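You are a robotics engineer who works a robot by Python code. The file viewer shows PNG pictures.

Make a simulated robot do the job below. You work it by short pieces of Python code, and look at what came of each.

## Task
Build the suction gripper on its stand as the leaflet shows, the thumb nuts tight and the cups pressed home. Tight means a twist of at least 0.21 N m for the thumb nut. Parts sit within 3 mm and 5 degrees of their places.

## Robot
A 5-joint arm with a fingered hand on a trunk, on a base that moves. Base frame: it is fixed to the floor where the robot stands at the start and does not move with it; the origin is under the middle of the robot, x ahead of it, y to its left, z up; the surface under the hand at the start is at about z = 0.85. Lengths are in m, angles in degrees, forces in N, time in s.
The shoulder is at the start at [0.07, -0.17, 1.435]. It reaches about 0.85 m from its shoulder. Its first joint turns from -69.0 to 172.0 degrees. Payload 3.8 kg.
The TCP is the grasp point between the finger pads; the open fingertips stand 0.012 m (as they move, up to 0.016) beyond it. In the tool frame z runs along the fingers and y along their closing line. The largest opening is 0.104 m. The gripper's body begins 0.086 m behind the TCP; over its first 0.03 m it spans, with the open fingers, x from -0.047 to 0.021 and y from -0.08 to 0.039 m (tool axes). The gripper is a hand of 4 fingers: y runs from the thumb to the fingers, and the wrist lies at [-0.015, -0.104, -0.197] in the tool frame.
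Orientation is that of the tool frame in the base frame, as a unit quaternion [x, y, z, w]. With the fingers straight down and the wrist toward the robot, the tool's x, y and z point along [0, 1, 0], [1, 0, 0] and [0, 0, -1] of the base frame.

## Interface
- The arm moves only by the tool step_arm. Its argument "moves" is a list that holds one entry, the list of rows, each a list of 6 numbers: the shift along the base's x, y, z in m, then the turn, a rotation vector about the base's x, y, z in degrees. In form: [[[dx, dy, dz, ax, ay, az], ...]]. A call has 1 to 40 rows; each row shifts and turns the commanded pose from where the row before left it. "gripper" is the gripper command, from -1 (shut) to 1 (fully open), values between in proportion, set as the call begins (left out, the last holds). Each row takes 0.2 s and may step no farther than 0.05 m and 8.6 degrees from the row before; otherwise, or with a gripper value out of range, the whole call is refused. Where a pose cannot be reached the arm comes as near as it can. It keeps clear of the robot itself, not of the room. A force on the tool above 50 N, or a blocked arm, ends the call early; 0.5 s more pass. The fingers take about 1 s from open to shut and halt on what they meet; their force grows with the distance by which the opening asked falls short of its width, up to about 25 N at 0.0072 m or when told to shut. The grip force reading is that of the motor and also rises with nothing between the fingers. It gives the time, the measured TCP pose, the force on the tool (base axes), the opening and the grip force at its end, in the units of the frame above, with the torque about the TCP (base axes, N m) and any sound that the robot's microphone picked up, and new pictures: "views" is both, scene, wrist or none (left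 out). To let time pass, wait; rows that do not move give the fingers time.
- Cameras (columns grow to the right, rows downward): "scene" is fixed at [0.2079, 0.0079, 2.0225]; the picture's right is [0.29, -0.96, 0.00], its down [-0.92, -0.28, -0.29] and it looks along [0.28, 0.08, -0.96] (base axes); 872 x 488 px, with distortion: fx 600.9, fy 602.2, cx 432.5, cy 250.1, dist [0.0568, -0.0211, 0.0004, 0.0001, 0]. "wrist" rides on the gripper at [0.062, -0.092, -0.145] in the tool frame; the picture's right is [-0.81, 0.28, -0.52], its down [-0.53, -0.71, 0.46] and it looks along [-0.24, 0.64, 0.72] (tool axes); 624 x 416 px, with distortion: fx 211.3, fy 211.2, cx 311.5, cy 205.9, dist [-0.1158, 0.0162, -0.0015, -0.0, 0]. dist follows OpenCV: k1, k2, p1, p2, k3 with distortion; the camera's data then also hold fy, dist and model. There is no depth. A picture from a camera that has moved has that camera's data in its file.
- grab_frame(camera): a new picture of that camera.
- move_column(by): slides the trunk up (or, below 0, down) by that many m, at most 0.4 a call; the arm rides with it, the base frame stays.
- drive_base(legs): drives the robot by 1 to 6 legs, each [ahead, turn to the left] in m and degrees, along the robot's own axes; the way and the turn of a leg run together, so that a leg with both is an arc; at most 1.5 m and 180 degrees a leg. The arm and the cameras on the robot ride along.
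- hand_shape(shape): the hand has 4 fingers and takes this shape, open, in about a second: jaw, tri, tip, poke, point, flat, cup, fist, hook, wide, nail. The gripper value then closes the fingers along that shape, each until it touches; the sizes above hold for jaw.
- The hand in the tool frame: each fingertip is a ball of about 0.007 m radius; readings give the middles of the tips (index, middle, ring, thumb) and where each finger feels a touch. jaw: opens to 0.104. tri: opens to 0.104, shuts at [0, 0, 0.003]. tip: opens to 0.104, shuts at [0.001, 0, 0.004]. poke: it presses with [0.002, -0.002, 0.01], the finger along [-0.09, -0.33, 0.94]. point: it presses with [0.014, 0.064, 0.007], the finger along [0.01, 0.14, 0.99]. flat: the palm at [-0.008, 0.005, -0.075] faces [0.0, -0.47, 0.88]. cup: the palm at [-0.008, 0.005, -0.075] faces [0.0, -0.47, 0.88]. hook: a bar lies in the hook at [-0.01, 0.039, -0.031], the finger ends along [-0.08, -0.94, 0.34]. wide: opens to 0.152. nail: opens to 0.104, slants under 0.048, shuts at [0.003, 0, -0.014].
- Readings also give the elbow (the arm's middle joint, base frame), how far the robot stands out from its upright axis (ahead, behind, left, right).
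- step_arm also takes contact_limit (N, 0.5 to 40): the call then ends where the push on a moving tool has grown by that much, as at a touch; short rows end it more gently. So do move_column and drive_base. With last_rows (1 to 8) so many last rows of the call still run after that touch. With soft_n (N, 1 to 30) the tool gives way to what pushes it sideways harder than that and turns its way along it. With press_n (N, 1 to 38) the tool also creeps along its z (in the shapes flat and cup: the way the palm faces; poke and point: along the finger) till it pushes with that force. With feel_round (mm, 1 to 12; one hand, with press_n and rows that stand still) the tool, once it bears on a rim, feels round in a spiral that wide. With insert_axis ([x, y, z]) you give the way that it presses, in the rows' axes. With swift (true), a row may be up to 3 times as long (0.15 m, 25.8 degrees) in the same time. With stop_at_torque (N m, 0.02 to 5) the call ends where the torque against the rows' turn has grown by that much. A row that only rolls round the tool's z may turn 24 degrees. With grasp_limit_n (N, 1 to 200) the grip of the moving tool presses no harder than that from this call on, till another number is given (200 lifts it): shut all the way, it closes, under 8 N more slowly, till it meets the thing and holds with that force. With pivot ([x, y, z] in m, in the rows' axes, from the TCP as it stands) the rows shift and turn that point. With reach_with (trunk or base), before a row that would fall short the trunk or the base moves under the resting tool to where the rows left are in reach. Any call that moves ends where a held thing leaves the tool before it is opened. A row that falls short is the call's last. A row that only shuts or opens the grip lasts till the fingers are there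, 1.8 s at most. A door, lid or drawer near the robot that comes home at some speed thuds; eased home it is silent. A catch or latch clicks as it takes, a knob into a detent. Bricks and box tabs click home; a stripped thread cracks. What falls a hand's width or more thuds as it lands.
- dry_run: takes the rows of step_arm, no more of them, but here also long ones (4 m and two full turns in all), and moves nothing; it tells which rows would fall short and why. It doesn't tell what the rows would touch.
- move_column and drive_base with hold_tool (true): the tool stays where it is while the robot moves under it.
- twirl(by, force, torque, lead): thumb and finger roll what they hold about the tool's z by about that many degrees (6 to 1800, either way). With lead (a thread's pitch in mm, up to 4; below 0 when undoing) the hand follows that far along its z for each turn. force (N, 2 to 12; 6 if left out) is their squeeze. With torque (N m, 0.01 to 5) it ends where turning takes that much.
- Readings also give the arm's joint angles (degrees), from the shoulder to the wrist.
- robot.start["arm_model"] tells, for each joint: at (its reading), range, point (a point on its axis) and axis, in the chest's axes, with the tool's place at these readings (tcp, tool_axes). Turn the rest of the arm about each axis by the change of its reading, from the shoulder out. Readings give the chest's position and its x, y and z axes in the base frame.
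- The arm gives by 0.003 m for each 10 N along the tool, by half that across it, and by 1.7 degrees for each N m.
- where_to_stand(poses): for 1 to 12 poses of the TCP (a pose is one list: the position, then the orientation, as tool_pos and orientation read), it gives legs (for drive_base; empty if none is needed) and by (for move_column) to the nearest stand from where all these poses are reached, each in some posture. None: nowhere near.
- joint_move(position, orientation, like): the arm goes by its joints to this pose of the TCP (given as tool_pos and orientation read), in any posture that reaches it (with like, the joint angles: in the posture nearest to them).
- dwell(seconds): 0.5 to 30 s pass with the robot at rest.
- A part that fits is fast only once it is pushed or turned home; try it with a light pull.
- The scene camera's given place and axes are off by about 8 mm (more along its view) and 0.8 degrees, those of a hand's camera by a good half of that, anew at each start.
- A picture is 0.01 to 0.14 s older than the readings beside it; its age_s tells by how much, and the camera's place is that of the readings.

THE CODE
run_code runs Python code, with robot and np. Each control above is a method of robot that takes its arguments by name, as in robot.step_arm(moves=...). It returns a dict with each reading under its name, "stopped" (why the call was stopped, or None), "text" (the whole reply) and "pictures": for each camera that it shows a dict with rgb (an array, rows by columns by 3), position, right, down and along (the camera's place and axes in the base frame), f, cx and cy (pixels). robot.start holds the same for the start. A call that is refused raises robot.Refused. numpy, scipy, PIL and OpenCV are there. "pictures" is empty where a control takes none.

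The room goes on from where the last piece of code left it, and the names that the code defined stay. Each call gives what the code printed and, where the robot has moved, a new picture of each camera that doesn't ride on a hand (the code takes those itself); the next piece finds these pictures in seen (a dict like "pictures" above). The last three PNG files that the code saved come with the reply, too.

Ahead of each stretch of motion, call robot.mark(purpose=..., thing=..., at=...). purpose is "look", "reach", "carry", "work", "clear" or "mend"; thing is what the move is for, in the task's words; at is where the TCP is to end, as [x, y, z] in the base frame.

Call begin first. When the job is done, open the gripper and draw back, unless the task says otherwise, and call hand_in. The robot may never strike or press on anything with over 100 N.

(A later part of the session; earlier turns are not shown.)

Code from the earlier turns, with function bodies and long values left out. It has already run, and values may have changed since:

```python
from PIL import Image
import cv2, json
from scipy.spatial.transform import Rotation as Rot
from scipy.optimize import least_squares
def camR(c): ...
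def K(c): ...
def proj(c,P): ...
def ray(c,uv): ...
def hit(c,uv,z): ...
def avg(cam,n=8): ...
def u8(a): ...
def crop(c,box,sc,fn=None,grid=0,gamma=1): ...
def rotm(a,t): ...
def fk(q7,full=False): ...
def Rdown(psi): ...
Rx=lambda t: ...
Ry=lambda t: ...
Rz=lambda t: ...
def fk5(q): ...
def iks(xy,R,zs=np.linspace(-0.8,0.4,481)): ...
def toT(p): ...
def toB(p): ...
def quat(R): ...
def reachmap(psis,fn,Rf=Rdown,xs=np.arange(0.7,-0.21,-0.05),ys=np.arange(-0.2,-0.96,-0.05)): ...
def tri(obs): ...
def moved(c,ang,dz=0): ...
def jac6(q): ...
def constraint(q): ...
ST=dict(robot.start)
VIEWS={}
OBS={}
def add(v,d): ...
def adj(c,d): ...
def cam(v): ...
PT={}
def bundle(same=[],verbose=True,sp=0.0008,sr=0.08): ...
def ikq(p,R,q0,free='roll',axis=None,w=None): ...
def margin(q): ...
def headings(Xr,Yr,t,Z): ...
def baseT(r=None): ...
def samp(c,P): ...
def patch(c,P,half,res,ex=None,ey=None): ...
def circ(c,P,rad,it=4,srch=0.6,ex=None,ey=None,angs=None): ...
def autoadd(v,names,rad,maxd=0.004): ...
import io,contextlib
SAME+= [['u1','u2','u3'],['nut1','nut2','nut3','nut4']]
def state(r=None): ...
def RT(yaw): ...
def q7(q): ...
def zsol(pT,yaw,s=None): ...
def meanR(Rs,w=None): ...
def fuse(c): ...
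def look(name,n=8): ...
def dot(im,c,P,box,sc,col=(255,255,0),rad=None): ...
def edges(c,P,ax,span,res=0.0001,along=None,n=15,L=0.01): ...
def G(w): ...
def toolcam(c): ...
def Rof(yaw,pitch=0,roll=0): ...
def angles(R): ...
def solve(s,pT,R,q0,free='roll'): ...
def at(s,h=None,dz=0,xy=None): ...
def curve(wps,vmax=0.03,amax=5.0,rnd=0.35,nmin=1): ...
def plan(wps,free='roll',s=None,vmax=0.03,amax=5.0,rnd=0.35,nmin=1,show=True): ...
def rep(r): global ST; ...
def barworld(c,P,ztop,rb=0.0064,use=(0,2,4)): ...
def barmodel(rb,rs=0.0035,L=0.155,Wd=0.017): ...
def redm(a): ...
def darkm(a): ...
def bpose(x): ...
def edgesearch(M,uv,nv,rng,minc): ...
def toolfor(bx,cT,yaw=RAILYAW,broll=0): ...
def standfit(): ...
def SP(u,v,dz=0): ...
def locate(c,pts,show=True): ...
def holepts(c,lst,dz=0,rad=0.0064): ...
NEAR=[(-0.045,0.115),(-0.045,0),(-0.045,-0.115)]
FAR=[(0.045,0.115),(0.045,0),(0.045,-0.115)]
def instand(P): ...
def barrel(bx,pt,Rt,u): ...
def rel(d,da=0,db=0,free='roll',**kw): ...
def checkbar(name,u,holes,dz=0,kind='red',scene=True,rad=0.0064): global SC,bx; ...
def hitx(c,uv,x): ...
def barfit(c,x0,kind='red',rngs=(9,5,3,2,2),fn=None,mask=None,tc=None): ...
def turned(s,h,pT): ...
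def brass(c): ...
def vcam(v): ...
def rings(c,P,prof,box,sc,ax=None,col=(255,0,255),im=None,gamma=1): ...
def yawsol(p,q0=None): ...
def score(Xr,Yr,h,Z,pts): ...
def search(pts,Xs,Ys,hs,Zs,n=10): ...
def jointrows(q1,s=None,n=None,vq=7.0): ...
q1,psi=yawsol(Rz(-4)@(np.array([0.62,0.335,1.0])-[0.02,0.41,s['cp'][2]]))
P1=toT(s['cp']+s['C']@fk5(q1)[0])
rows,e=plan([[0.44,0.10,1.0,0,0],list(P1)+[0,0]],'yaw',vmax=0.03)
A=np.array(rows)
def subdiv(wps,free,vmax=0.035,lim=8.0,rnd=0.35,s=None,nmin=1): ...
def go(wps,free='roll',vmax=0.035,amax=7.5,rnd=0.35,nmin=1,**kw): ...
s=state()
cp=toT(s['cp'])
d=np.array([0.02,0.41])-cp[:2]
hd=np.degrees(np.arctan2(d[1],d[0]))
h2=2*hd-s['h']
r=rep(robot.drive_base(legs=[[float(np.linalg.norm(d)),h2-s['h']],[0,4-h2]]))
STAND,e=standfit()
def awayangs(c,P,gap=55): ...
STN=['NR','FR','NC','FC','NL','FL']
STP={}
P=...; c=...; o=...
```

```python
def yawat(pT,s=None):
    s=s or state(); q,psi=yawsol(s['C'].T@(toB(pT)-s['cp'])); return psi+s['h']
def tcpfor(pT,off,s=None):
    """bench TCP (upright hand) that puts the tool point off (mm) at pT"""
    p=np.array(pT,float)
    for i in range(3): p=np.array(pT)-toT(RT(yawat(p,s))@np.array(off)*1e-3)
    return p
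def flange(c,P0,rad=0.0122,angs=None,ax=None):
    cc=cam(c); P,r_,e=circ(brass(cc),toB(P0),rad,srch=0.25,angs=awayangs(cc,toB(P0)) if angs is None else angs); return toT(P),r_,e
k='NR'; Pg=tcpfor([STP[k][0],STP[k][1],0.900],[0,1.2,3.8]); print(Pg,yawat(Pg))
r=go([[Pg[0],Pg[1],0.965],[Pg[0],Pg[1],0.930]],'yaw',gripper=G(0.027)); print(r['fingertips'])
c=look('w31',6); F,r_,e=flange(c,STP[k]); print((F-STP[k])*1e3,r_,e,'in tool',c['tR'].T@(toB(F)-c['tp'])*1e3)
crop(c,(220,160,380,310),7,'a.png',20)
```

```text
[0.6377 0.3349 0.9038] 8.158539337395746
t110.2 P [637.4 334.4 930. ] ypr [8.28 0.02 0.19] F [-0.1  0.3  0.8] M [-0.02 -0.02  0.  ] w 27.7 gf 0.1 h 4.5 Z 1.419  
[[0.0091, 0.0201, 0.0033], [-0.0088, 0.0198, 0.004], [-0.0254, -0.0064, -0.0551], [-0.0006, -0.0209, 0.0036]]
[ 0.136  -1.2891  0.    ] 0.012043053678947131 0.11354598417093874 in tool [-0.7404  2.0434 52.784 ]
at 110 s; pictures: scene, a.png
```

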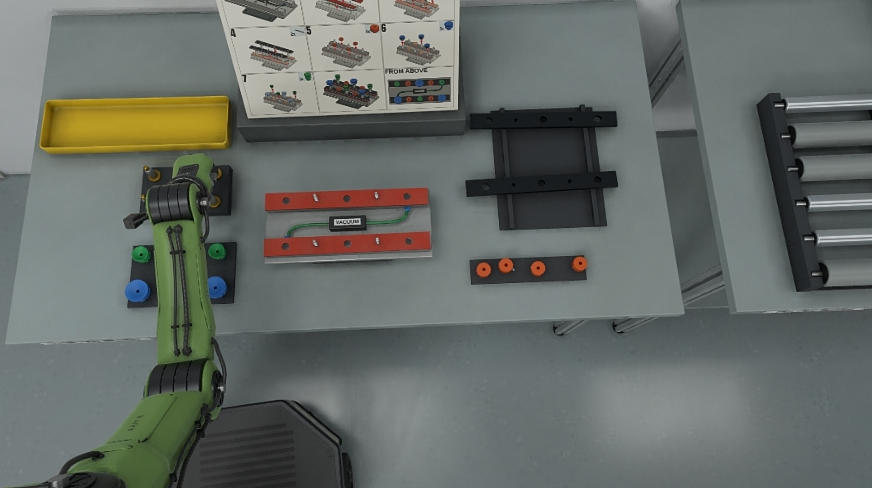

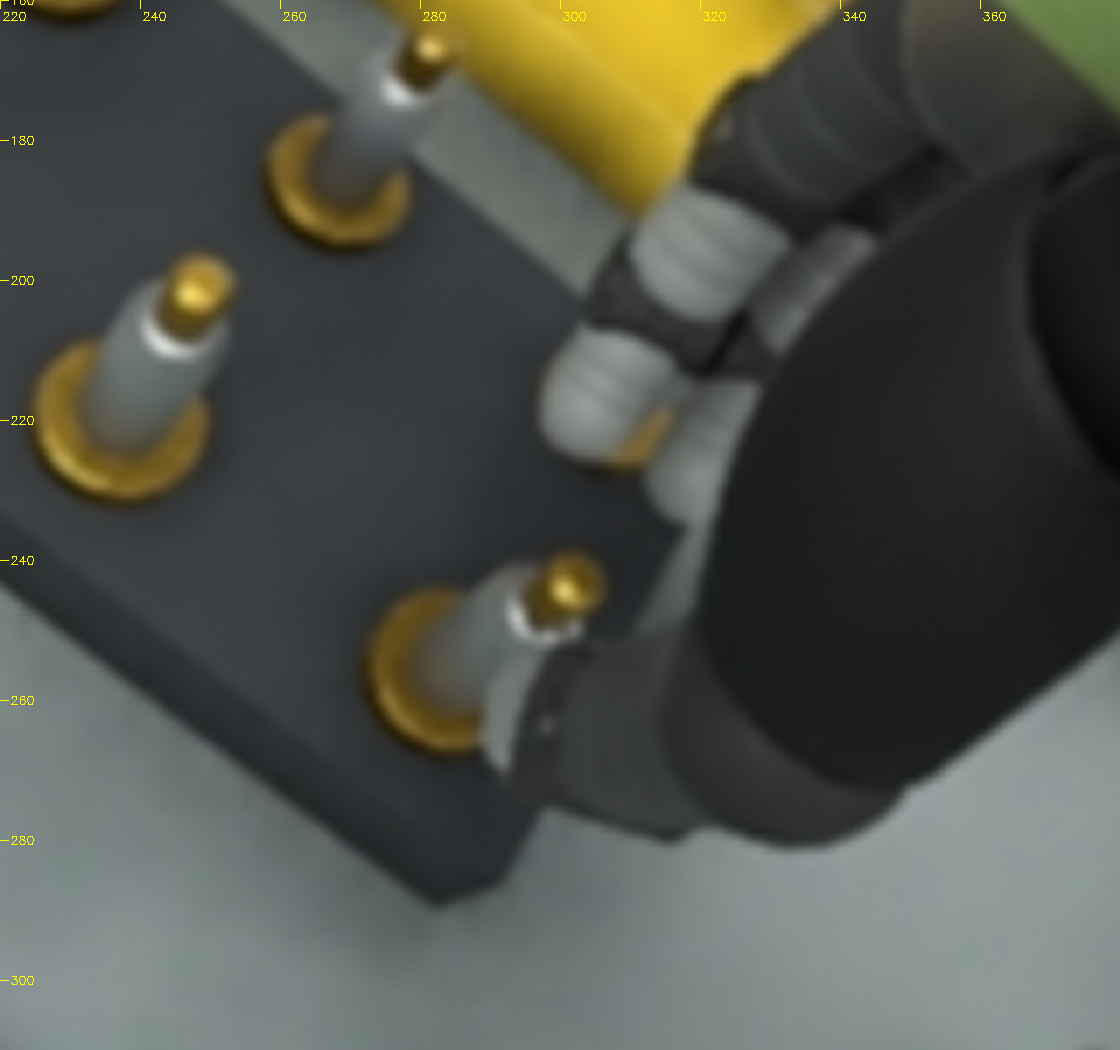

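```python
r=rel([0.4,-0.5,-26],free='yaw',contact_limit=3)
assert not r['stopped']
r=rep(robot.step_arm(moves=[[[0]*6]],gripper=-1,grasp_limit_n=9)); print(r['fingertips'])
c=look('w32',8); tc=toolcam(c); box=(260,190,350,290); im=crop(c,box,10)
for t in ST['fingertips']: dot(im,tc,np.array(t),box,10,rad=0.007)
STEM=[(12.2,-2),(12.2,0),(7,1),(7,31),(4,34),(4,42)]
F=c['tR'].T@(toB(STP[k])-c['tp']); print(F)
rings(tc,F,STEM,box,10,ax=np.array([0,0,-1.]),im=im); Image.fromarray(np.hstack([crop(c,box,10),im])).save('a.png')
```

```text
t111.6 P [636.6 333.6 903.5] ypr [ 8.21 -0.11  0.22] F [-0.3  0.   0.2] M [-0.02  0.02  0.02] w 28.0 gf 0.1 h 4.5 Z 1.418  
t113.3 P [636.8 333.5 903.2] ypr [ 8.21 -0.13  0.14] F [ 0.4 -0.4  0.5] M [-0.02 -0.    0.01] w 7.2 gf 6.0 h 4.5 Z 1.419  {'mean force': [0.16, 0.03, 0.17], 'touch': [[5.8, 6.7, 3.4], [-4.6, 6.7, 3.6], None, [1.0, -4.4, 3.0]]}
[[0.009, 0.0112, 0.004], [-0.0082, 0.0107, 0.0043], [-0.0256, -0.0077, -0.0596], [-0.0003, -0.0102, 0.0034]]
[0.0014 0.0026 0.0263]
at 113 s; pictures: scene, a.png
```

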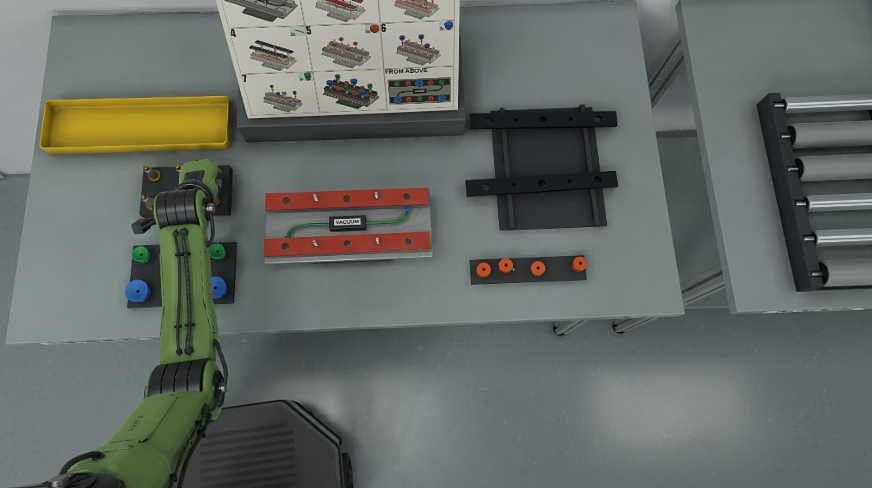

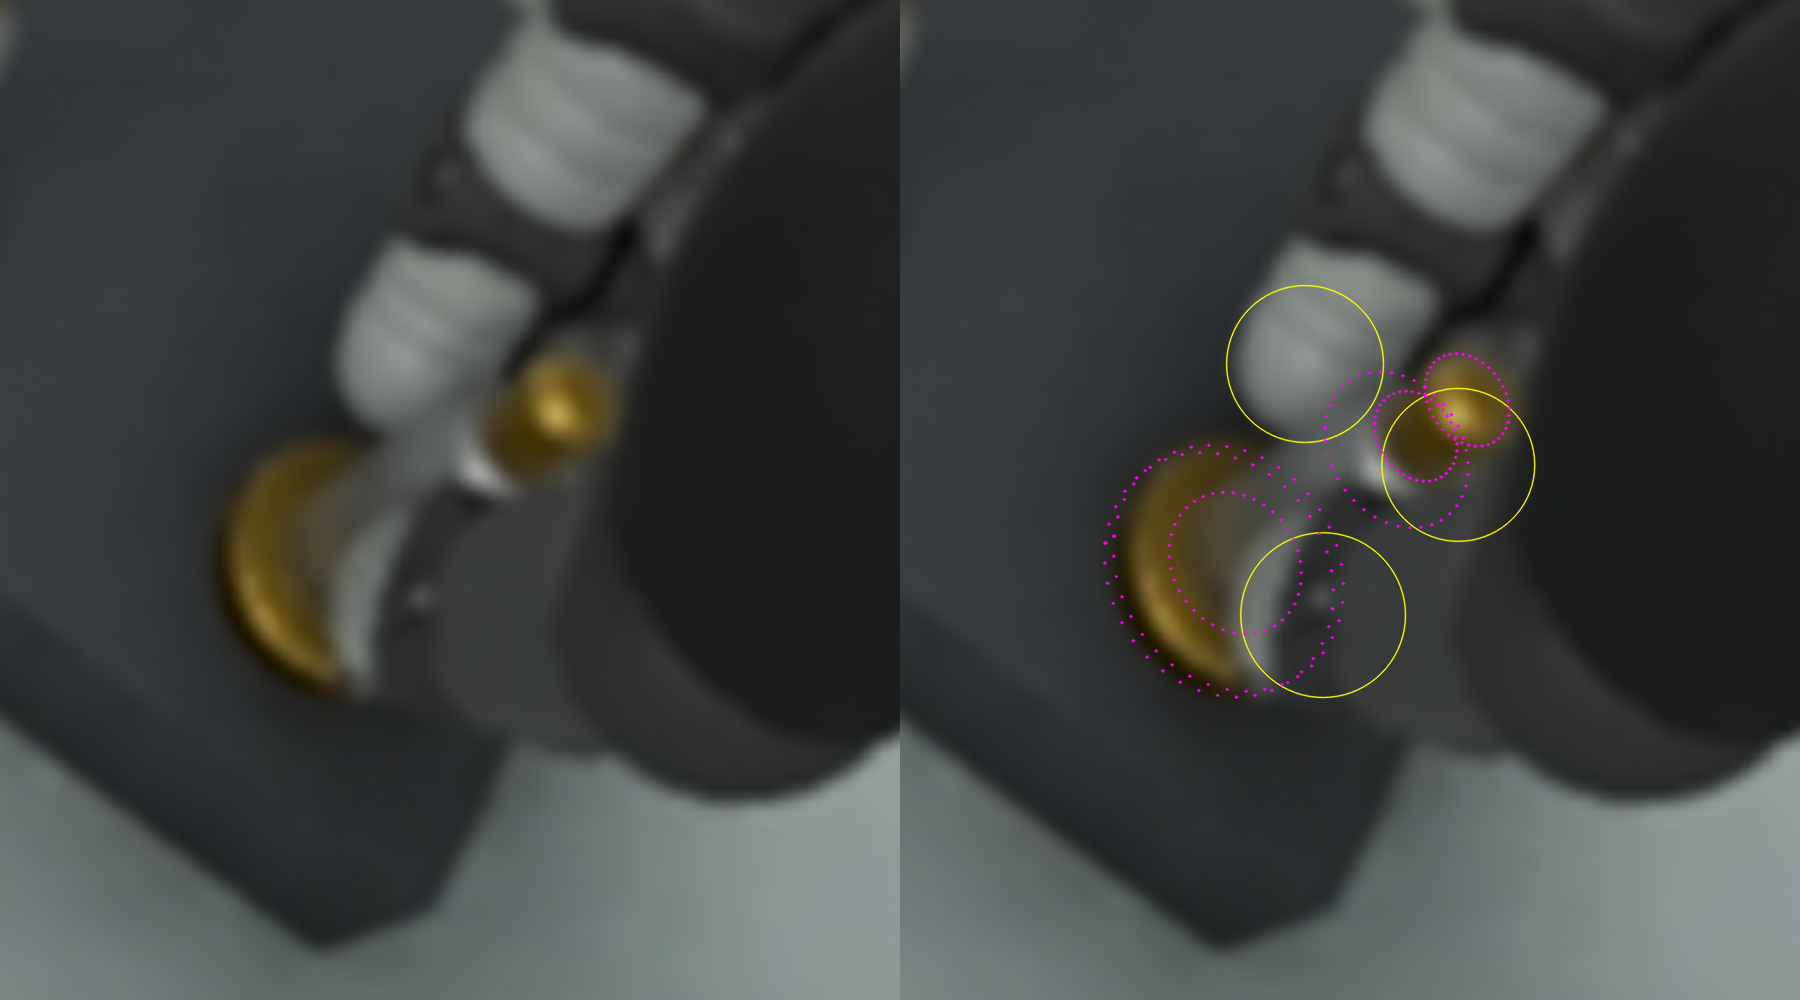

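```python
def stemfit(c,zf,x0=(0.0006,0.0024),show=True):
    """flange centre and barb tip in the tool frame (heights assumed)"""
    tc=brass(toolcam(c)); ex=np.array([1.,0,0]); ey=np.array([0,1.,0])
    F,r1,e1=circ(tc,np.array([x0[0],x0[1],zf]),0.0120,srch=0.3,ex=ex,ey=ey,angs=np.arange(-62,62,4.))
    # fixed-radius refit
    th=np.radians(np.arange(-62,62,4.)); D=np.c_[np.cos(th),np.sin(th),0*th]; rs=np.linspace(0.009,0.015,61)
    v=samp(tc,F+D[:,None]*rs[None,:,None])[...,0]; k=(-np.gradient(v,axis=1)).argmax(1); E=F+D*rs[k][:,None]
    s=least_squares(lambda x:(np.hypot(E[:,0]-x[0],E[:,1]-x[1])-0.0121)*1e3,F[:2],loss='cauchy',f_scale=0.2,x_scale=1e-3); F=np.r_[s.x,zf]
    T,r2,e2=circ(tc,np.array([x0[0],x0[1],zf-0.0405]),0.0042,srch=0.4,ex=ex,ey=ey,angs=np.arange(40,260,8.))
    if show: print('flange',(F*1e3).round(2),'r %.1f'%(r1*1e3),'tip',(T*1e3).round(2),'r %.1f e %.2f'%(r2*1e3,e2))
    return F,T
ZF=0.0263; F0,T0=stemfit(VIEWS['w32'],ZF)
robot.mark(purpose='carry',thing='first stem',at=toB(SP(0.045,-0.115,0.033)).tolist())
r=rel([0,0,40],free='yaw',vmax=0.015)
c=look('w33',8); F1,T1=stemfit(c,ZF); print(r['fingertips'])
Image.fromarray(np.hstack([crop(VIEWS['w32'],box,9,gamma=0.7),crop(c,box,9,gamma=0.7)])).save('a.png')
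```

```text
flange [ 0.31  3.17 26.3 ] r 12.9 tip [  0.2    3.84 -14.2 ] r 3.6 e 0.14
t114.8 P [638.  334.6 944.4] ypr [8.29 0.03 0.14] F [ 0.2 -0.1 -1.7] M [ 0.01  0.01 -0.03] w 6.7 gf 8.6 h 4.5 Z 1.419  {'touch': [[6.4, 7.5, 3.0], [-4.8, 5.6, 2.6], None, [1.1, -4.2, 2.9]]}
flange [ 0.5   2.41 26.3 ] r 14.3 tip [  0.48   4.25 -14.2 ] r 3.5 e 0.15
[[0.009, 0.0112, 0.004], [-0.0092, 0.0088, 0.0043], [-0.0259, -0.0038, -0.0664], [-0.0003, -0.0102, 0.0034]]
at 115 s; pictures: scene, a.png
```

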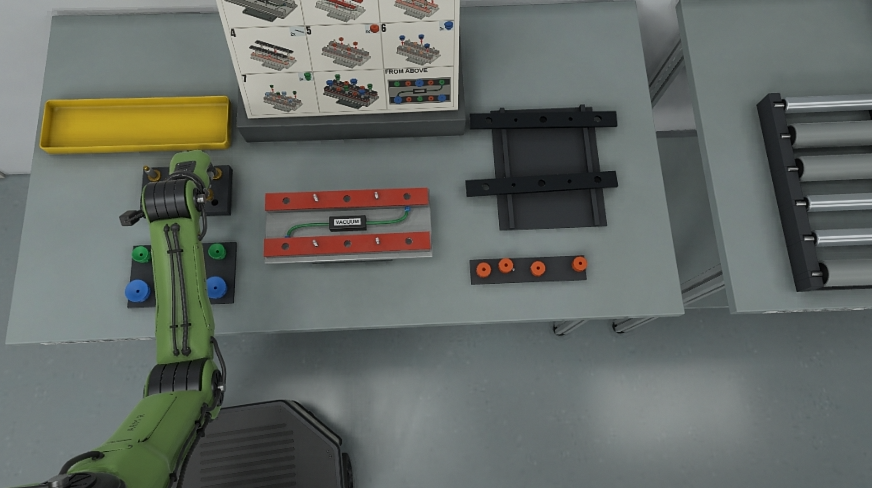

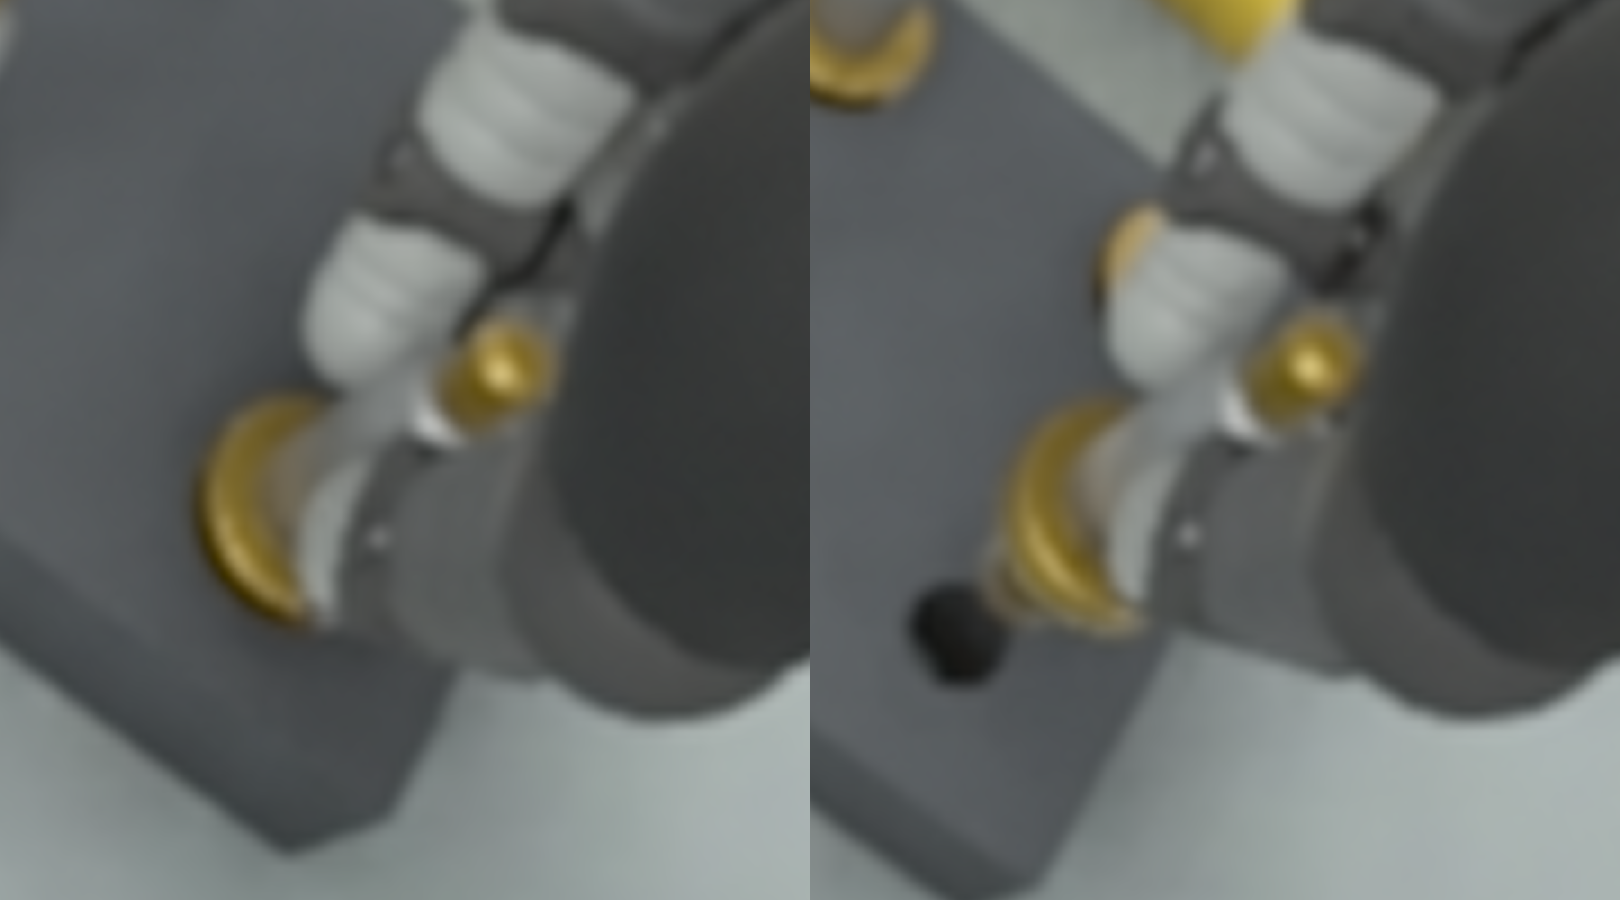

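```python
HU,HV=0.045,-0.115
Ph=tcpfor(SP(HU,HV,0.003+0.003+0.028),[0.5,2.0,26.3]); print(Ph,yawat(Ph))
r=go([[0.636,0.32,1.012],[0.612,0.05,1.016],[Ph[0],Ph[1]+0.005,1.012],list(Ph)],'yaw')
c=look('w34',8); F1,T1=stemfit(c,ZF); print(r['fingertips'])
crop(c,(100,120,420,416),4,'b.png',20); crop(c,box,9,'a.png',gamma=0.7)
```

```text
[ 0.6089 -0.0485  0.9922] -60.87679050808394
t118.2 P [609.2 -50.2 991.8] ypr [-61.26   0.01   0.25] F [-0.2 -0.3 -0.9] M [0.03 0.01 0.  ] w 7.4 gf 6.7 h 4.5 Z 1.419  {'touch': [[5.7, 7.1, 3.7], [-5.1, 6.5, 3.0], None, [1.8, -5.2, 3.0]]}
flange [-1.09 -0.03 26.3 ] r 16.2 tip [ -0.17   4.03 -14.2 ] r 3.3 e 0.13
[[0.009, 0.0112, 0.004], [-0.0093, 0.0092, 0.0034], [-0.0259, -0.0038, -0.0664], [-0.0003, -0.0102, 0.0034]]
at 118 s; pictures: scene, b.png, a.png
```

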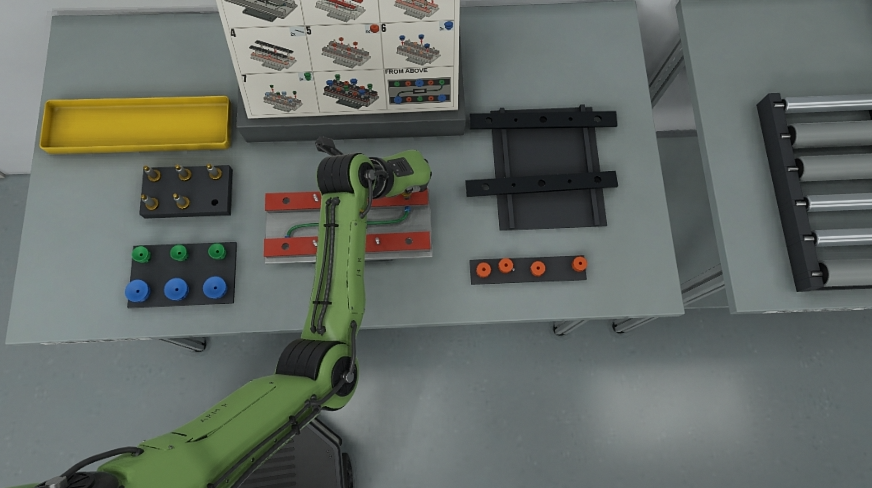

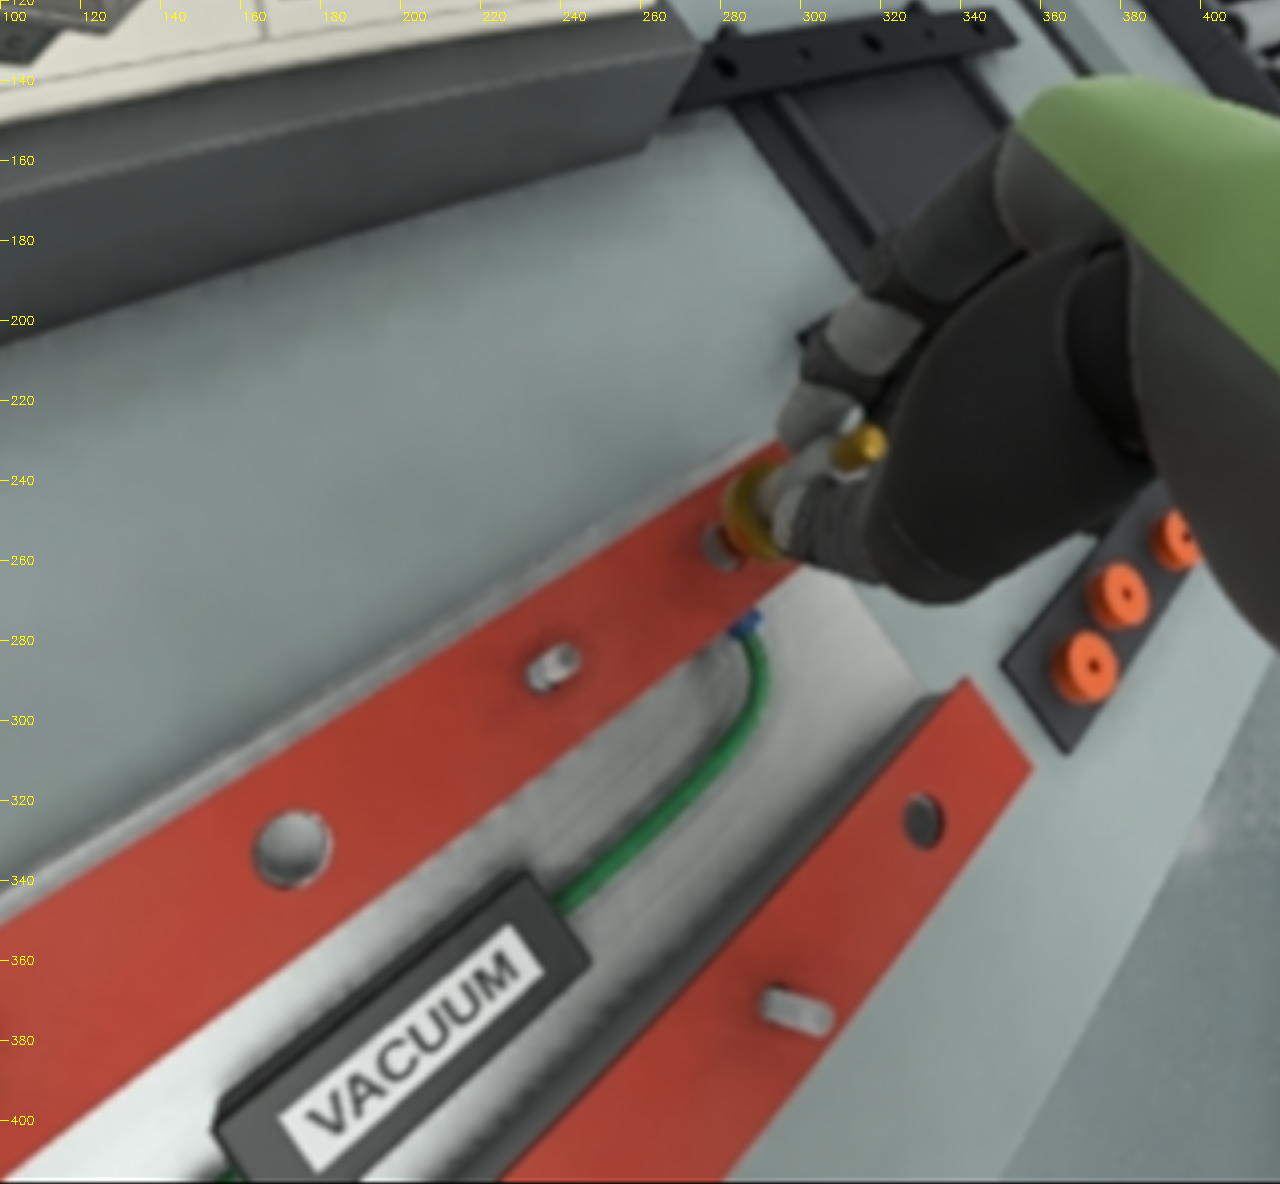

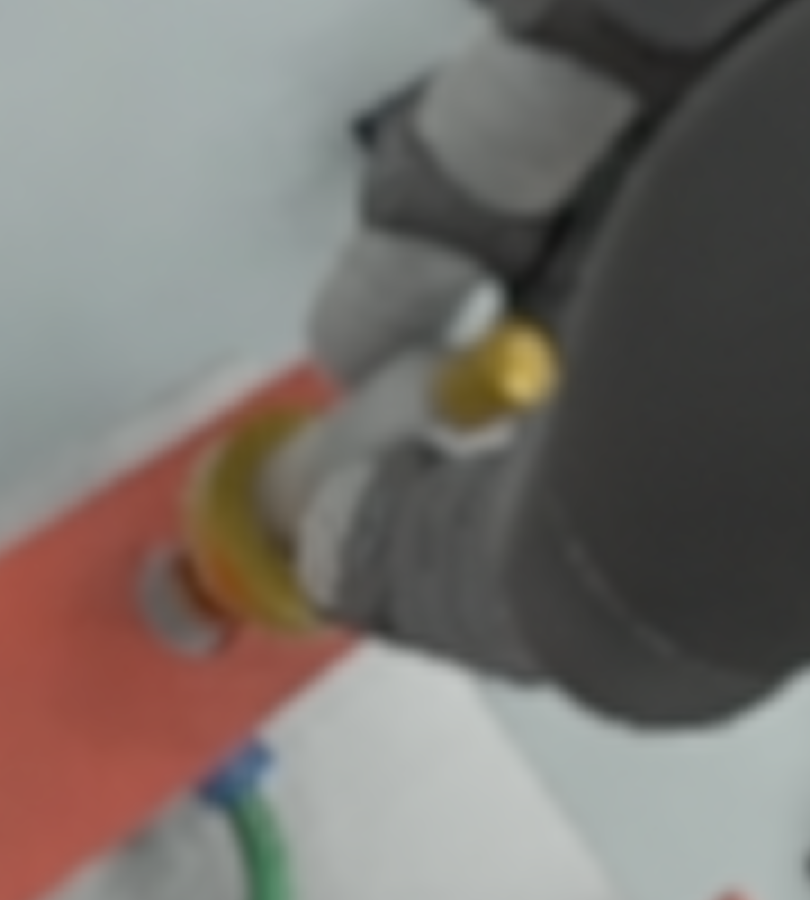

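```python
def yel(a): return a[...,1]-a[...,2]
def axis_of(tx,ty): a=np.array([np.tan(np.radians(tx)),np.tan(np.radians(ty)),1.]); return a/np.linalg.norm(a)
def silh(c,P,ax,prof,n=72):
    """outline of a convex body of revolution: (r, s) rings along ax from P; returns 3D outline points as (r,s,angle)"""
    e1=np.cross([0,1.,0],ax); e1/=np.linalg.norm(e1); e2=np.cross(ax,e1); th=np.linspace(0,2*np.pi,n,endpoint=False)
    pr=np.array(prof,float); L=np.array([(r_,s_,t) for r_,s_ in pr for t in th])
    uv=proj(c,rev(P,ax,L)); h=cv2.convexHull(uv.astype(np.float32),returnPoints=False).ravel(); out=[]
    for a,b in zip(h,np.roll(h,-1)):
        m=max(1,int(np.linalg.norm(uv[a]-uv[b])/0.8)); dl=L[b]-L[a]; dl[2]=(dl[2]+np.pi)%(2*np.pi)-np.pi
        out+=[L[a]+dl*j/m for j in range(m)]
    return np.array(out)
def rev(P,ax,L):
    e1=np.cross([0,1.,0],ax); e1/=np.linalg.norm(e1); e2=np.cross(ax,e1)
    return P+1e-3*(L[:,1,None]*ax+L[:,0,None]*(np.cos(L[:,2])[:,None]*e1+np.sin(L[:,2])[:,None]*e2))
def revfit(c,x0,parts,M,free=(0,1,3,4),rngs=(3,2,1.5,1.5),minc=2,fn=None,box=(260,200,340,280),sc=10,prior=None,show=True,dils=0.4):
    """x = x,y,z,tilt x,tilt y in the frame of c; parts = [(profile, (from,to) picture angles of the outline that are free to see)]"""
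    x=np.array(x0,float); dil=0; free=list(free)
    for rng in rngs:
        Ls=[];NV=[]
        for prof,sect in parts:
            L=silh(c,x[:3],axis_of(*x[3:5]),prof); uv=proj(c,rev(x[:3],axis_of(*x[3:5]),L)); tv=np.roll(uv,-1,0)-np.roll(uv,1,0)
            nv=np.c_[tv[:,1],-tv[:,0]]; nv/=np.linalg.norm(nv,axis=1,keepdims=True); nv*=np.sign(((uv-uv.mean(0))*nv).sum(1))[:,None]
            an=np.degrees(np.arctan2(-(uv-uv.mean(0))[:,1],(uv-uv.mean(0))[:,0])); keep=np.zeros(len(L),bool)
            for a,b in np.reshape(sect,(-1,2)): keep|=((an-a)%360)<=(b-a)
            Ls.append(L[keep]); NV.append(nv[keep])
        L=np.vstack(Ls); nv=np.vstack(NV); uv=proj(c,rev(x[:3],axis_of(*x[3:5]),L)); off,ok=edgesearch(M,uv,nv,rng,minc); tg=uv+nv*off[:,None]
        def f(y):
            xx=x.copy(); xx[free]=y[:-1]; pr=[] if prior is None else ((xx-np.array(x0))/np.array(prior))[free]*0.3
            return np.r_[((proj(c,rev(xx[:3],axis_of(*xx[3:5]),L[ok]))-tg[ok])*nv[ok]).sum(1)+y[-1],y[-1]*0.3/dils,pr]
        s=least_squares(f,np.r_[x[free],dil],x_scale=np.r_[np.array([1e-3,1e-3,1e-3,1,1])[free],0.5],loss='cauchy',f_scale=0.3); x[free]=s.x[:-1]; dil=s.x[-1]
    if show: print('fit',(x[:3]*1e3).round(2),'tilt',x[3:5].round(1),'dil %.2f n %d/%d med %.2f'%(dil,ok.sum(),len(ok),np.median(np.abs(s.fun))))
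    im=crop(c,box,sc,gamma=0.7)
    for (u,v),o in zip(proj(c,rev(x[:3],axis_of(*x[3:5]),L)),ok): cv2.circle(im,(int((u-box[0])*sc*16),int((v-box[1])*sc*16)),24,(255,0,255) if o else (0,200,255),-1,cv2.LINE_AA,4)
    if fn: Image.fromarray(im).save(fn)
    return x,im
# s runs downward from the flange's visible ring
STEMP=[([(11.3,-1),(12,-0.3),(12,1.8),(11.3,2.6)],(85,285)),([(3.6,-35),(3.6,-38),(4.2,-40.5),(3.2,-42.5),(1,-43.5)],(-80,170))]
ims=[]
for v in('w32','w33','w34'):
    x,im=revfit(toolcam(VIEWS[v]),[0.0005,0.0024,ZF,0,0],STEMP,yel(VIEWS[v]['rgb']),box=(272,215,332,270)); ims.append(im)
Image.fromarray(np.hstack(ims)).save('a.png')
```

```text
fit [-0.22  4.04 26.3 ] tilt [-1.1  2.4] dil -0.03 n 77/95 med 0.09
fit [-0.31  3.12 26.3 ] tilt [-1.6  0.9] dil 0.30 n 82/94 med 0.18
fit [ 1.56  0.58 26.3 ] tilt [ 1.8 -4.4] dil -0.77 n 84/94 med 0.10
at 118 s; pictures: a.png
```

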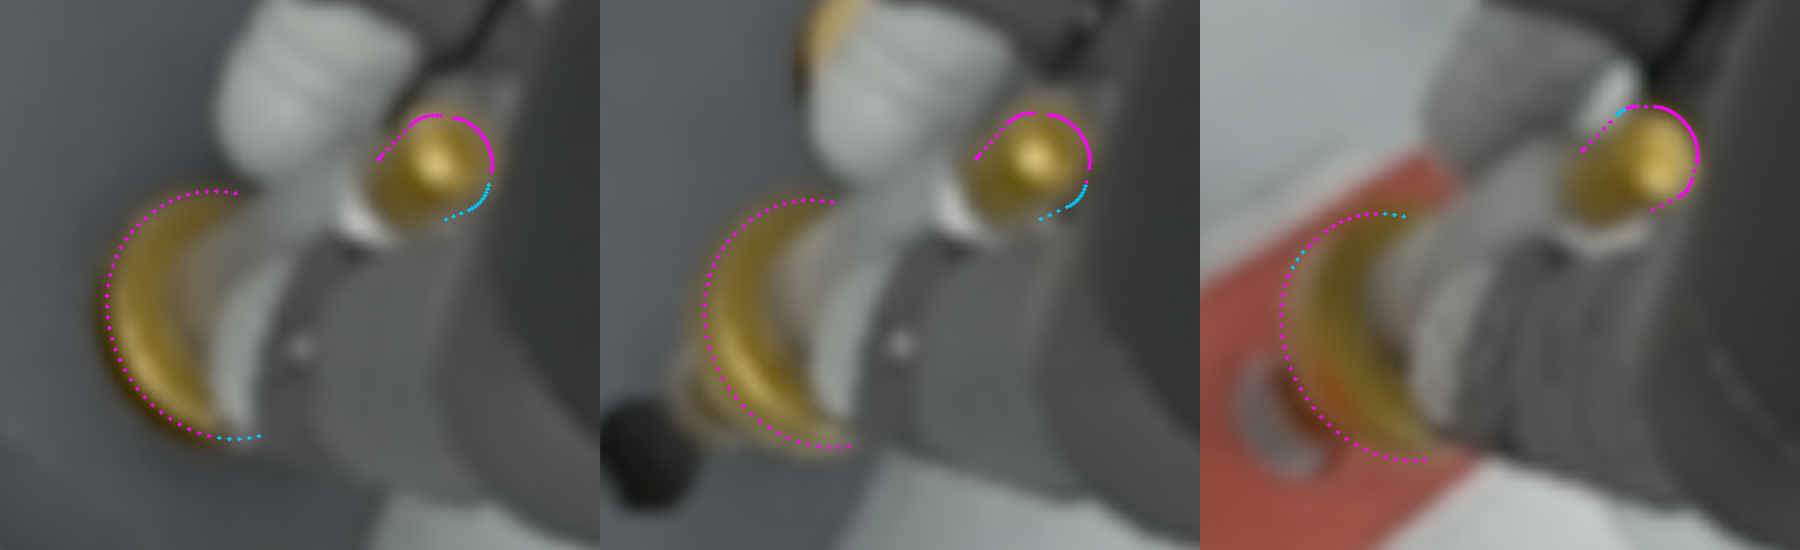

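```python
def redcam(c):
    o=dict(c); o['rgb']=np.repeat(redm(c['rgb'])[...,None],3,2); return o
SC=avg('scene',12); GH={}
for u,v in FAR+NEAR:
    P,r_,e=circ(redcam(cam(SC)),toB(SP(u,v,0.0025)),0.0063); P2,r2,e2=circ(cam(SC),toB(SP(u,v,0.003)),0.0063); P0,_,_=circ(cam('S'),toB(SP(u,v,0)),0.0063)
    print(u,v,((instand(P)-[u,v,0])*1e3).round(2)[:2],round(e,2),((instand(P2)-[u,v,0])*1e3).round(2)[:2],round(e2,2),'rail',((instand(P0)-[u,v,0])*1e3).round(2)[:2])
c=VIEWS['w34']; cc=cam(c)
for u,v in[(0.045,0),(-0.045,-0.115)]:
    P,r_,e=circ(redcam(cc),toB(SP(u,v,0.0025)),0.0065); print('wrist',u,v,((instand(P)-[u,v,0])*1e3).round(2),r_,e)
box=(220,230,345,390); im=crop(c,box,7)
for u,v in[(0.045,-0.0575),(-0.045,-0.0575)]: rings(cc,toB(SP(u,v,0)),[(3,3),(3,25),(2,26)],box,7,im=im)
for u,v in[(0.045,-0.115),(-0.045,-0.115)]: rings(cc,toB(SP(u,v,0)),[(6.5,3)],box,7,im=im)
Image.fromarray(im).save('a.png')
```

```text
0.045 0.115 [-0.16 -0.23] 0.06 [ 0.29 -0.1 ] 0.24 rail [ 0.33 -0.07]
0.045 0 [1.46 1.33] 0.41 [4.33 1.6 ] 1.74 rail [ 0.11 -0.13]
0.045 -0.115 [ 0.39 -0.34] 0.11 [-1.37 -0.49] 0.28 rail [ 0.1  -0.13]
-0.045 0.115 [-0.67 -0.66] 0.05 [-0.35 -0.4 ] 0.16 rail [0.08 0.01]
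-0.045 0 [-0.74  1.29] 1.02 [-1.73 -2.69] 0.32 rail [ 0.03 -0.15]
-0.045 -0.115 [ 0.35 -0.83] 0.04 [-1.06 -0.9 ] 0.2 rail [-0.03  0.07]
wrist 0.045 0 [-0.83 -2.57  2.5 ] 0.006899763951448648 0.026543600202387375
wrist -0.045 -0.115 [-0.54 -3.5   2.5 ] 0.006393763012464494 0.06723772881335235
at 118 s; pictures: a.png
```

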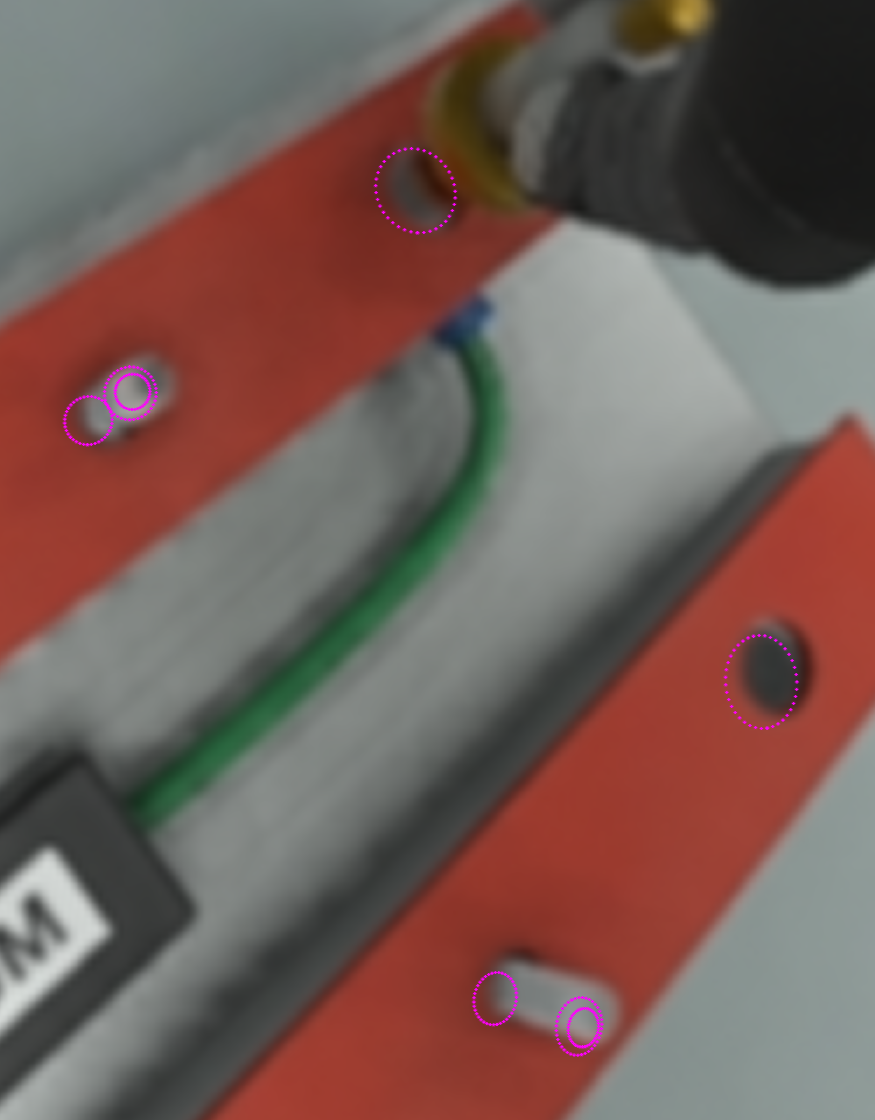

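```python
def gask(v,u,w,c=None):
    c=c or cam(v); P,r_,e=circ(redcam(c),toB(SP(u,w,0.0025)),0.0065); return proj(c,P),e
Sfree=cam(SC)
OBS['gNR']={'S':gask(None,-0.045,-0.115,Sfree)[0],'w34':gask('w34',-0.045,-0.115)[0]}
add('w34',dict(tFR=(242.0,285.2),tNR=(304.9,375.3)))
autoadd('w34',['nut1','nut2'],0.003,0.007)
autoadd('w34',['b2C'],0.007,0.007)
with contextlib.redirect_stdout(io.StringIO()) as o: keys,sd=bundle(SAME,sp=0.0008,sr=0.06)
print(o.getvalue()[-620:])
for v in VIEWS:
    c=VIEWS[v]
    if 'dv' in c: print(v,'dv',(toT(camR(c).T@c['dv'][:3])*1e3).round(1),end='; ')
old=STAND.copy(); STAND,e=standfit(); print(STAND,(STAND-old)[:3]*1e3); RAILYAW=STAND[3]
print('cam in tool',toolcam(VIEWS['w34'])['position'])
for v in('w32','w34'): revfit(toolcam(VIEWS[v]),[0.0005,0.0024,ZF,0,0],STEMP,yel(VIEWS[v]['rgb']))
for v in('w23','w12'): barfit(VIEWS[v],[0.001,-0.002,-0.011,0 if v=='w23' else 3,0,-2]); print(VIEWS[v]['st']['touch'],VIEWS[v]['st']['fingertips'])
```

```text
w34 nut1 [-0.38 -2.14] dia 5.16 e 0.09 True
w34 nut2 [-0.17 -2.09] dia 5.18 e 0.13 True
w34 b2C [ 0.39 -1.46] dia 12.94 e 0.34 True
S rms 0.17 [('r2cFL', [0.0, -0.8])]
w0 rms 0.18 [('r2cFL', [-0.7, 0.3])]
w1 rms 0.21 [('blkNR', [-0.9, 0.1])]
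w13 rms 0.05 []
w14 rms 0.20 []
w2 rms 0.19 [('g1', [0.4, -0.7])]
w25 rms 0.32 [('cupTrayFR', [0.8, 0.2]), ('blkNRb', [0.8, 0.6])]
w3 rms 0.09 []
w30 rms 0.18 []
w34 rms 0.15 []
w4 rms 0.08 []
w [ 4.2628  5.0174 -1.0348] [-0.1849 -0.1263 -0.2943] sd [1.6213 1.3899 2.1109] [0.0628 0.0622 0.0599]
s [2.908  7.3236 2.0277] [ 1.0523 -0.8527 -0.2481]

w0 dv [ 0.4 -0.7  0.2]; w1 dv [0.6 0.5 0.3]; w2 dv [ 0.1  0.3 -1.2]; w3 dv [-0.7  0.3  0.1]; w4 dv [-0.7  0.4  0.1]; w13 dv [ 0.1 -0.4 -0.1]; w14 dv [-0.1 -0.3 -0.2]; w25 dv [ 0.1 -1.   0.3]; w30 dv [0.1 0.3 0.3]; w34 dv [0.3 0.6 0.3]; [ 0.5653  0.065   0.9318 -0.4402] [-0.8326 -0.3538 -0.1465]
cam in tool [ 0.0563 -0.0953 -0.1447]
fit [-0.25  3.07 26.3 ] tilt [-1.1  2.4] dil -0.03 n 77/95 med 0.09
fit [ 1.53 -0.38 26.3 ] tilt [ 1.8 -4.4] dil -0.77 n 84/94 med 0.10
bar in tool mm [  1.59  -0.76 -11.38] pitch 0.01 yaw 0.07 roll -1.8 dil 0.02 n 181 med 0.15
[[0.0007, 0.0172, -0.0104], None, None, [0.0028, -0.0172, -0.0093]] [[0.0025, 0.0203, -0.0144], [-0.0092, -0.004, -0.0557], [-0.0244, -0.0056, -0.0623], [0.0024, -0.0235, -0.0149]]
bar in tool mm [ -0.45  -4.13 -11.43] pitch 3.67 yaw -1.06 roll -4.0 dil -0.05 n 181 med 0.20
[[0.0018, 0.0133, -0.012], None, None, [0.002, -0.0209, -0.0094]] [[0.002, 0.0179, -0.0131], [-0.0082, -0.0029, -0.0551], [-0.025, -0.0043, -0.0629], [0.0008, -0.0262, -0.0153]]
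at 118 s; pictures: none, as the robot has not moved
```

```python
for k in STP: STP[k]=STP[k]+(STAND-old)[:3]
SC=avg('scene',4)
GOFF={0.045:lambda v:np.array([0.1-2.4*v,-0.3])*1e-3,-0.045:lambda v:np.array([-0.15-4.4*v,-0.7])*1e-3}
def GP(u,v,dz=0.0025,w=1): o=GOFF[u](v)*w; return SP(u+o[0],v+o[1],dz)
def gaskpts(c,lst):
    out=[]; cc=cam(c)
    for u,v in lst:
        uv=proj(cc,toB(GP(u,v)))
        if not(12<uv[0]<612 and 12<uv[1]<404): print('out',u,v); continue
        P,r_,e=circ(redcam(cc),toB(GP(u,v)),0.0065)
        if e<0.2 and 0.0055<r_<0.0075: out.append((GP(u,v),proj(cc,P)))
        else: print('bad',u,v,round(e,2),r_)
    return out
def aim(ptool,atool,target,pt=None,Rt=None,s=None):
    """waypoint [X,Y,Z,pitch,roll] (in read coordinates) that puts the part's point at target with its axis plumb"""
    s=s or state(); sh=np.zeros(3) if pt is None else toT(pt-s['p']); a=np.array(atool,float)
    roll=np.degrees(np.arctan2(a[1],a[2])); pitch=-np.degrees(np.arctan2(a[0],np.hypot(a[1],a[2])))
    yaw=yawat(np.array(target)+[0,0,ptool[2]],s); q=yawsol(s['C'].T@(toB(np.array(target)+[0,0,ptool[2]])-s['cp']))[0]
    for i in range(4):
        P=np.array(target)-toT(Rof(yaw,pitch,roll)@ptool)-sh; q,d=solve(s,P,Rof(yaw,pitch,roll),q,'yaw'); yaw+=d
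    return list(P)+[pitch,roll]
SPIG=0.0226
c=VIEWS['w34']; c1,pt,Rt=locate(c,gaskpts(c,[(0.045,0),(-0.045,-0.115)]))
xs,_=revfit(toolcam(c),[0.0005,0.0024,ZF,0,0],STEMP,yel(c['rgb'])); ax=axis_of(*xs[3:5]); tip=xs[:3]+ax*SPIG
print('spigot end rel. hole',toT(pt+Rt@tip)*1e3-GP(HU,HV,0.003,0.5)*1e3)
w=aim(tip,ax,GP(HU,HV,0.003+0.003,0.5),pt); print(np.round(w,4))
r=go([w],'yaw',vmax=0.01,amax=4)
def checkstem(name,refs,x0):
    c=look(name,8); c1,pt,Rt=locate(c,gaskpts(c,refs)); tc=toolcam(c)
    xs,im=revfit(tc,x0,STEMP,yel(c['rgb']),box=(265,215,335,275)); ax=axis_of(*xs[3:5]); tip=xs[:3]+ax*SPIG
    print('spigot end rel. hole',(toT(pt+Rt@tip)*1e3-GP(HU,HV,0.003,0.5)*1e3).round(2),'lean',np.degrees(toT(Rt@ax)[:2]).round(1))
    rings(tc,tip,[(6,1.0)],(265,215,335,275),10,ax=-ax,col=(0,255,0),im=im); rings(c1,toB(GP(HU,HV,0.003)),[(6.5,0)],(265,215,335,275),10,col=(255,255,0),im=im)
    Image.fromarray(np.hstack([crop(c,(265,215,335,275),10,gamma=0.6),im])).save('a.png')
    return xs,tip,ax,pt
xs,tip,ax,pt=checkstem('w35',[(0.045,0),(-0.045,-0.115)],xs)
```

```text
locate: shift [ 0.37  1.12 -0.63] rot [ 0.02 -0.01 -0.06] res px [-0.   -0.07 -0.01  0.12]
fit [ 1.53 -0.38 26.3 ] tilt [ 1.8 -4.4] dil -0.77 n 84/94 med 0.10
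spigot end rel. hole [0.4081 4.407  7.7479]
[ 0.6082 -0.0502  0.9872 -1.7712 -4.374 ]
t119.7 P [607.6 -49.9 988.2] ypr [-50.87  -1.86  -4.6 ] F [ 0.5 -0.4 -0.8] M [-0.   -0.01  0.02] w 7.4 gf 6.1 h 4.5 Z 1.419  {'touch': [[5.9, 7.3, 4.0], [-5.0, 6.4, 3.3], None, [1.4, -5.4, 2.7]]}
locate: shift [ 0.55  0.45 -1.14] rot [ 0.03 -0.05 -0.11] res px [ 0.03 -0.09 -0.04  0.16]
fit [ 0.96  0.17 26.3 ] tilt [ 0.6 -3.5] dil -0.60 n 94/94 med 0.13
spigot end rel. hole [-0.36 -1.8   3.7 ] lean [-0.2 -1.6]
at 120 s; pictures: scene, a.png
```

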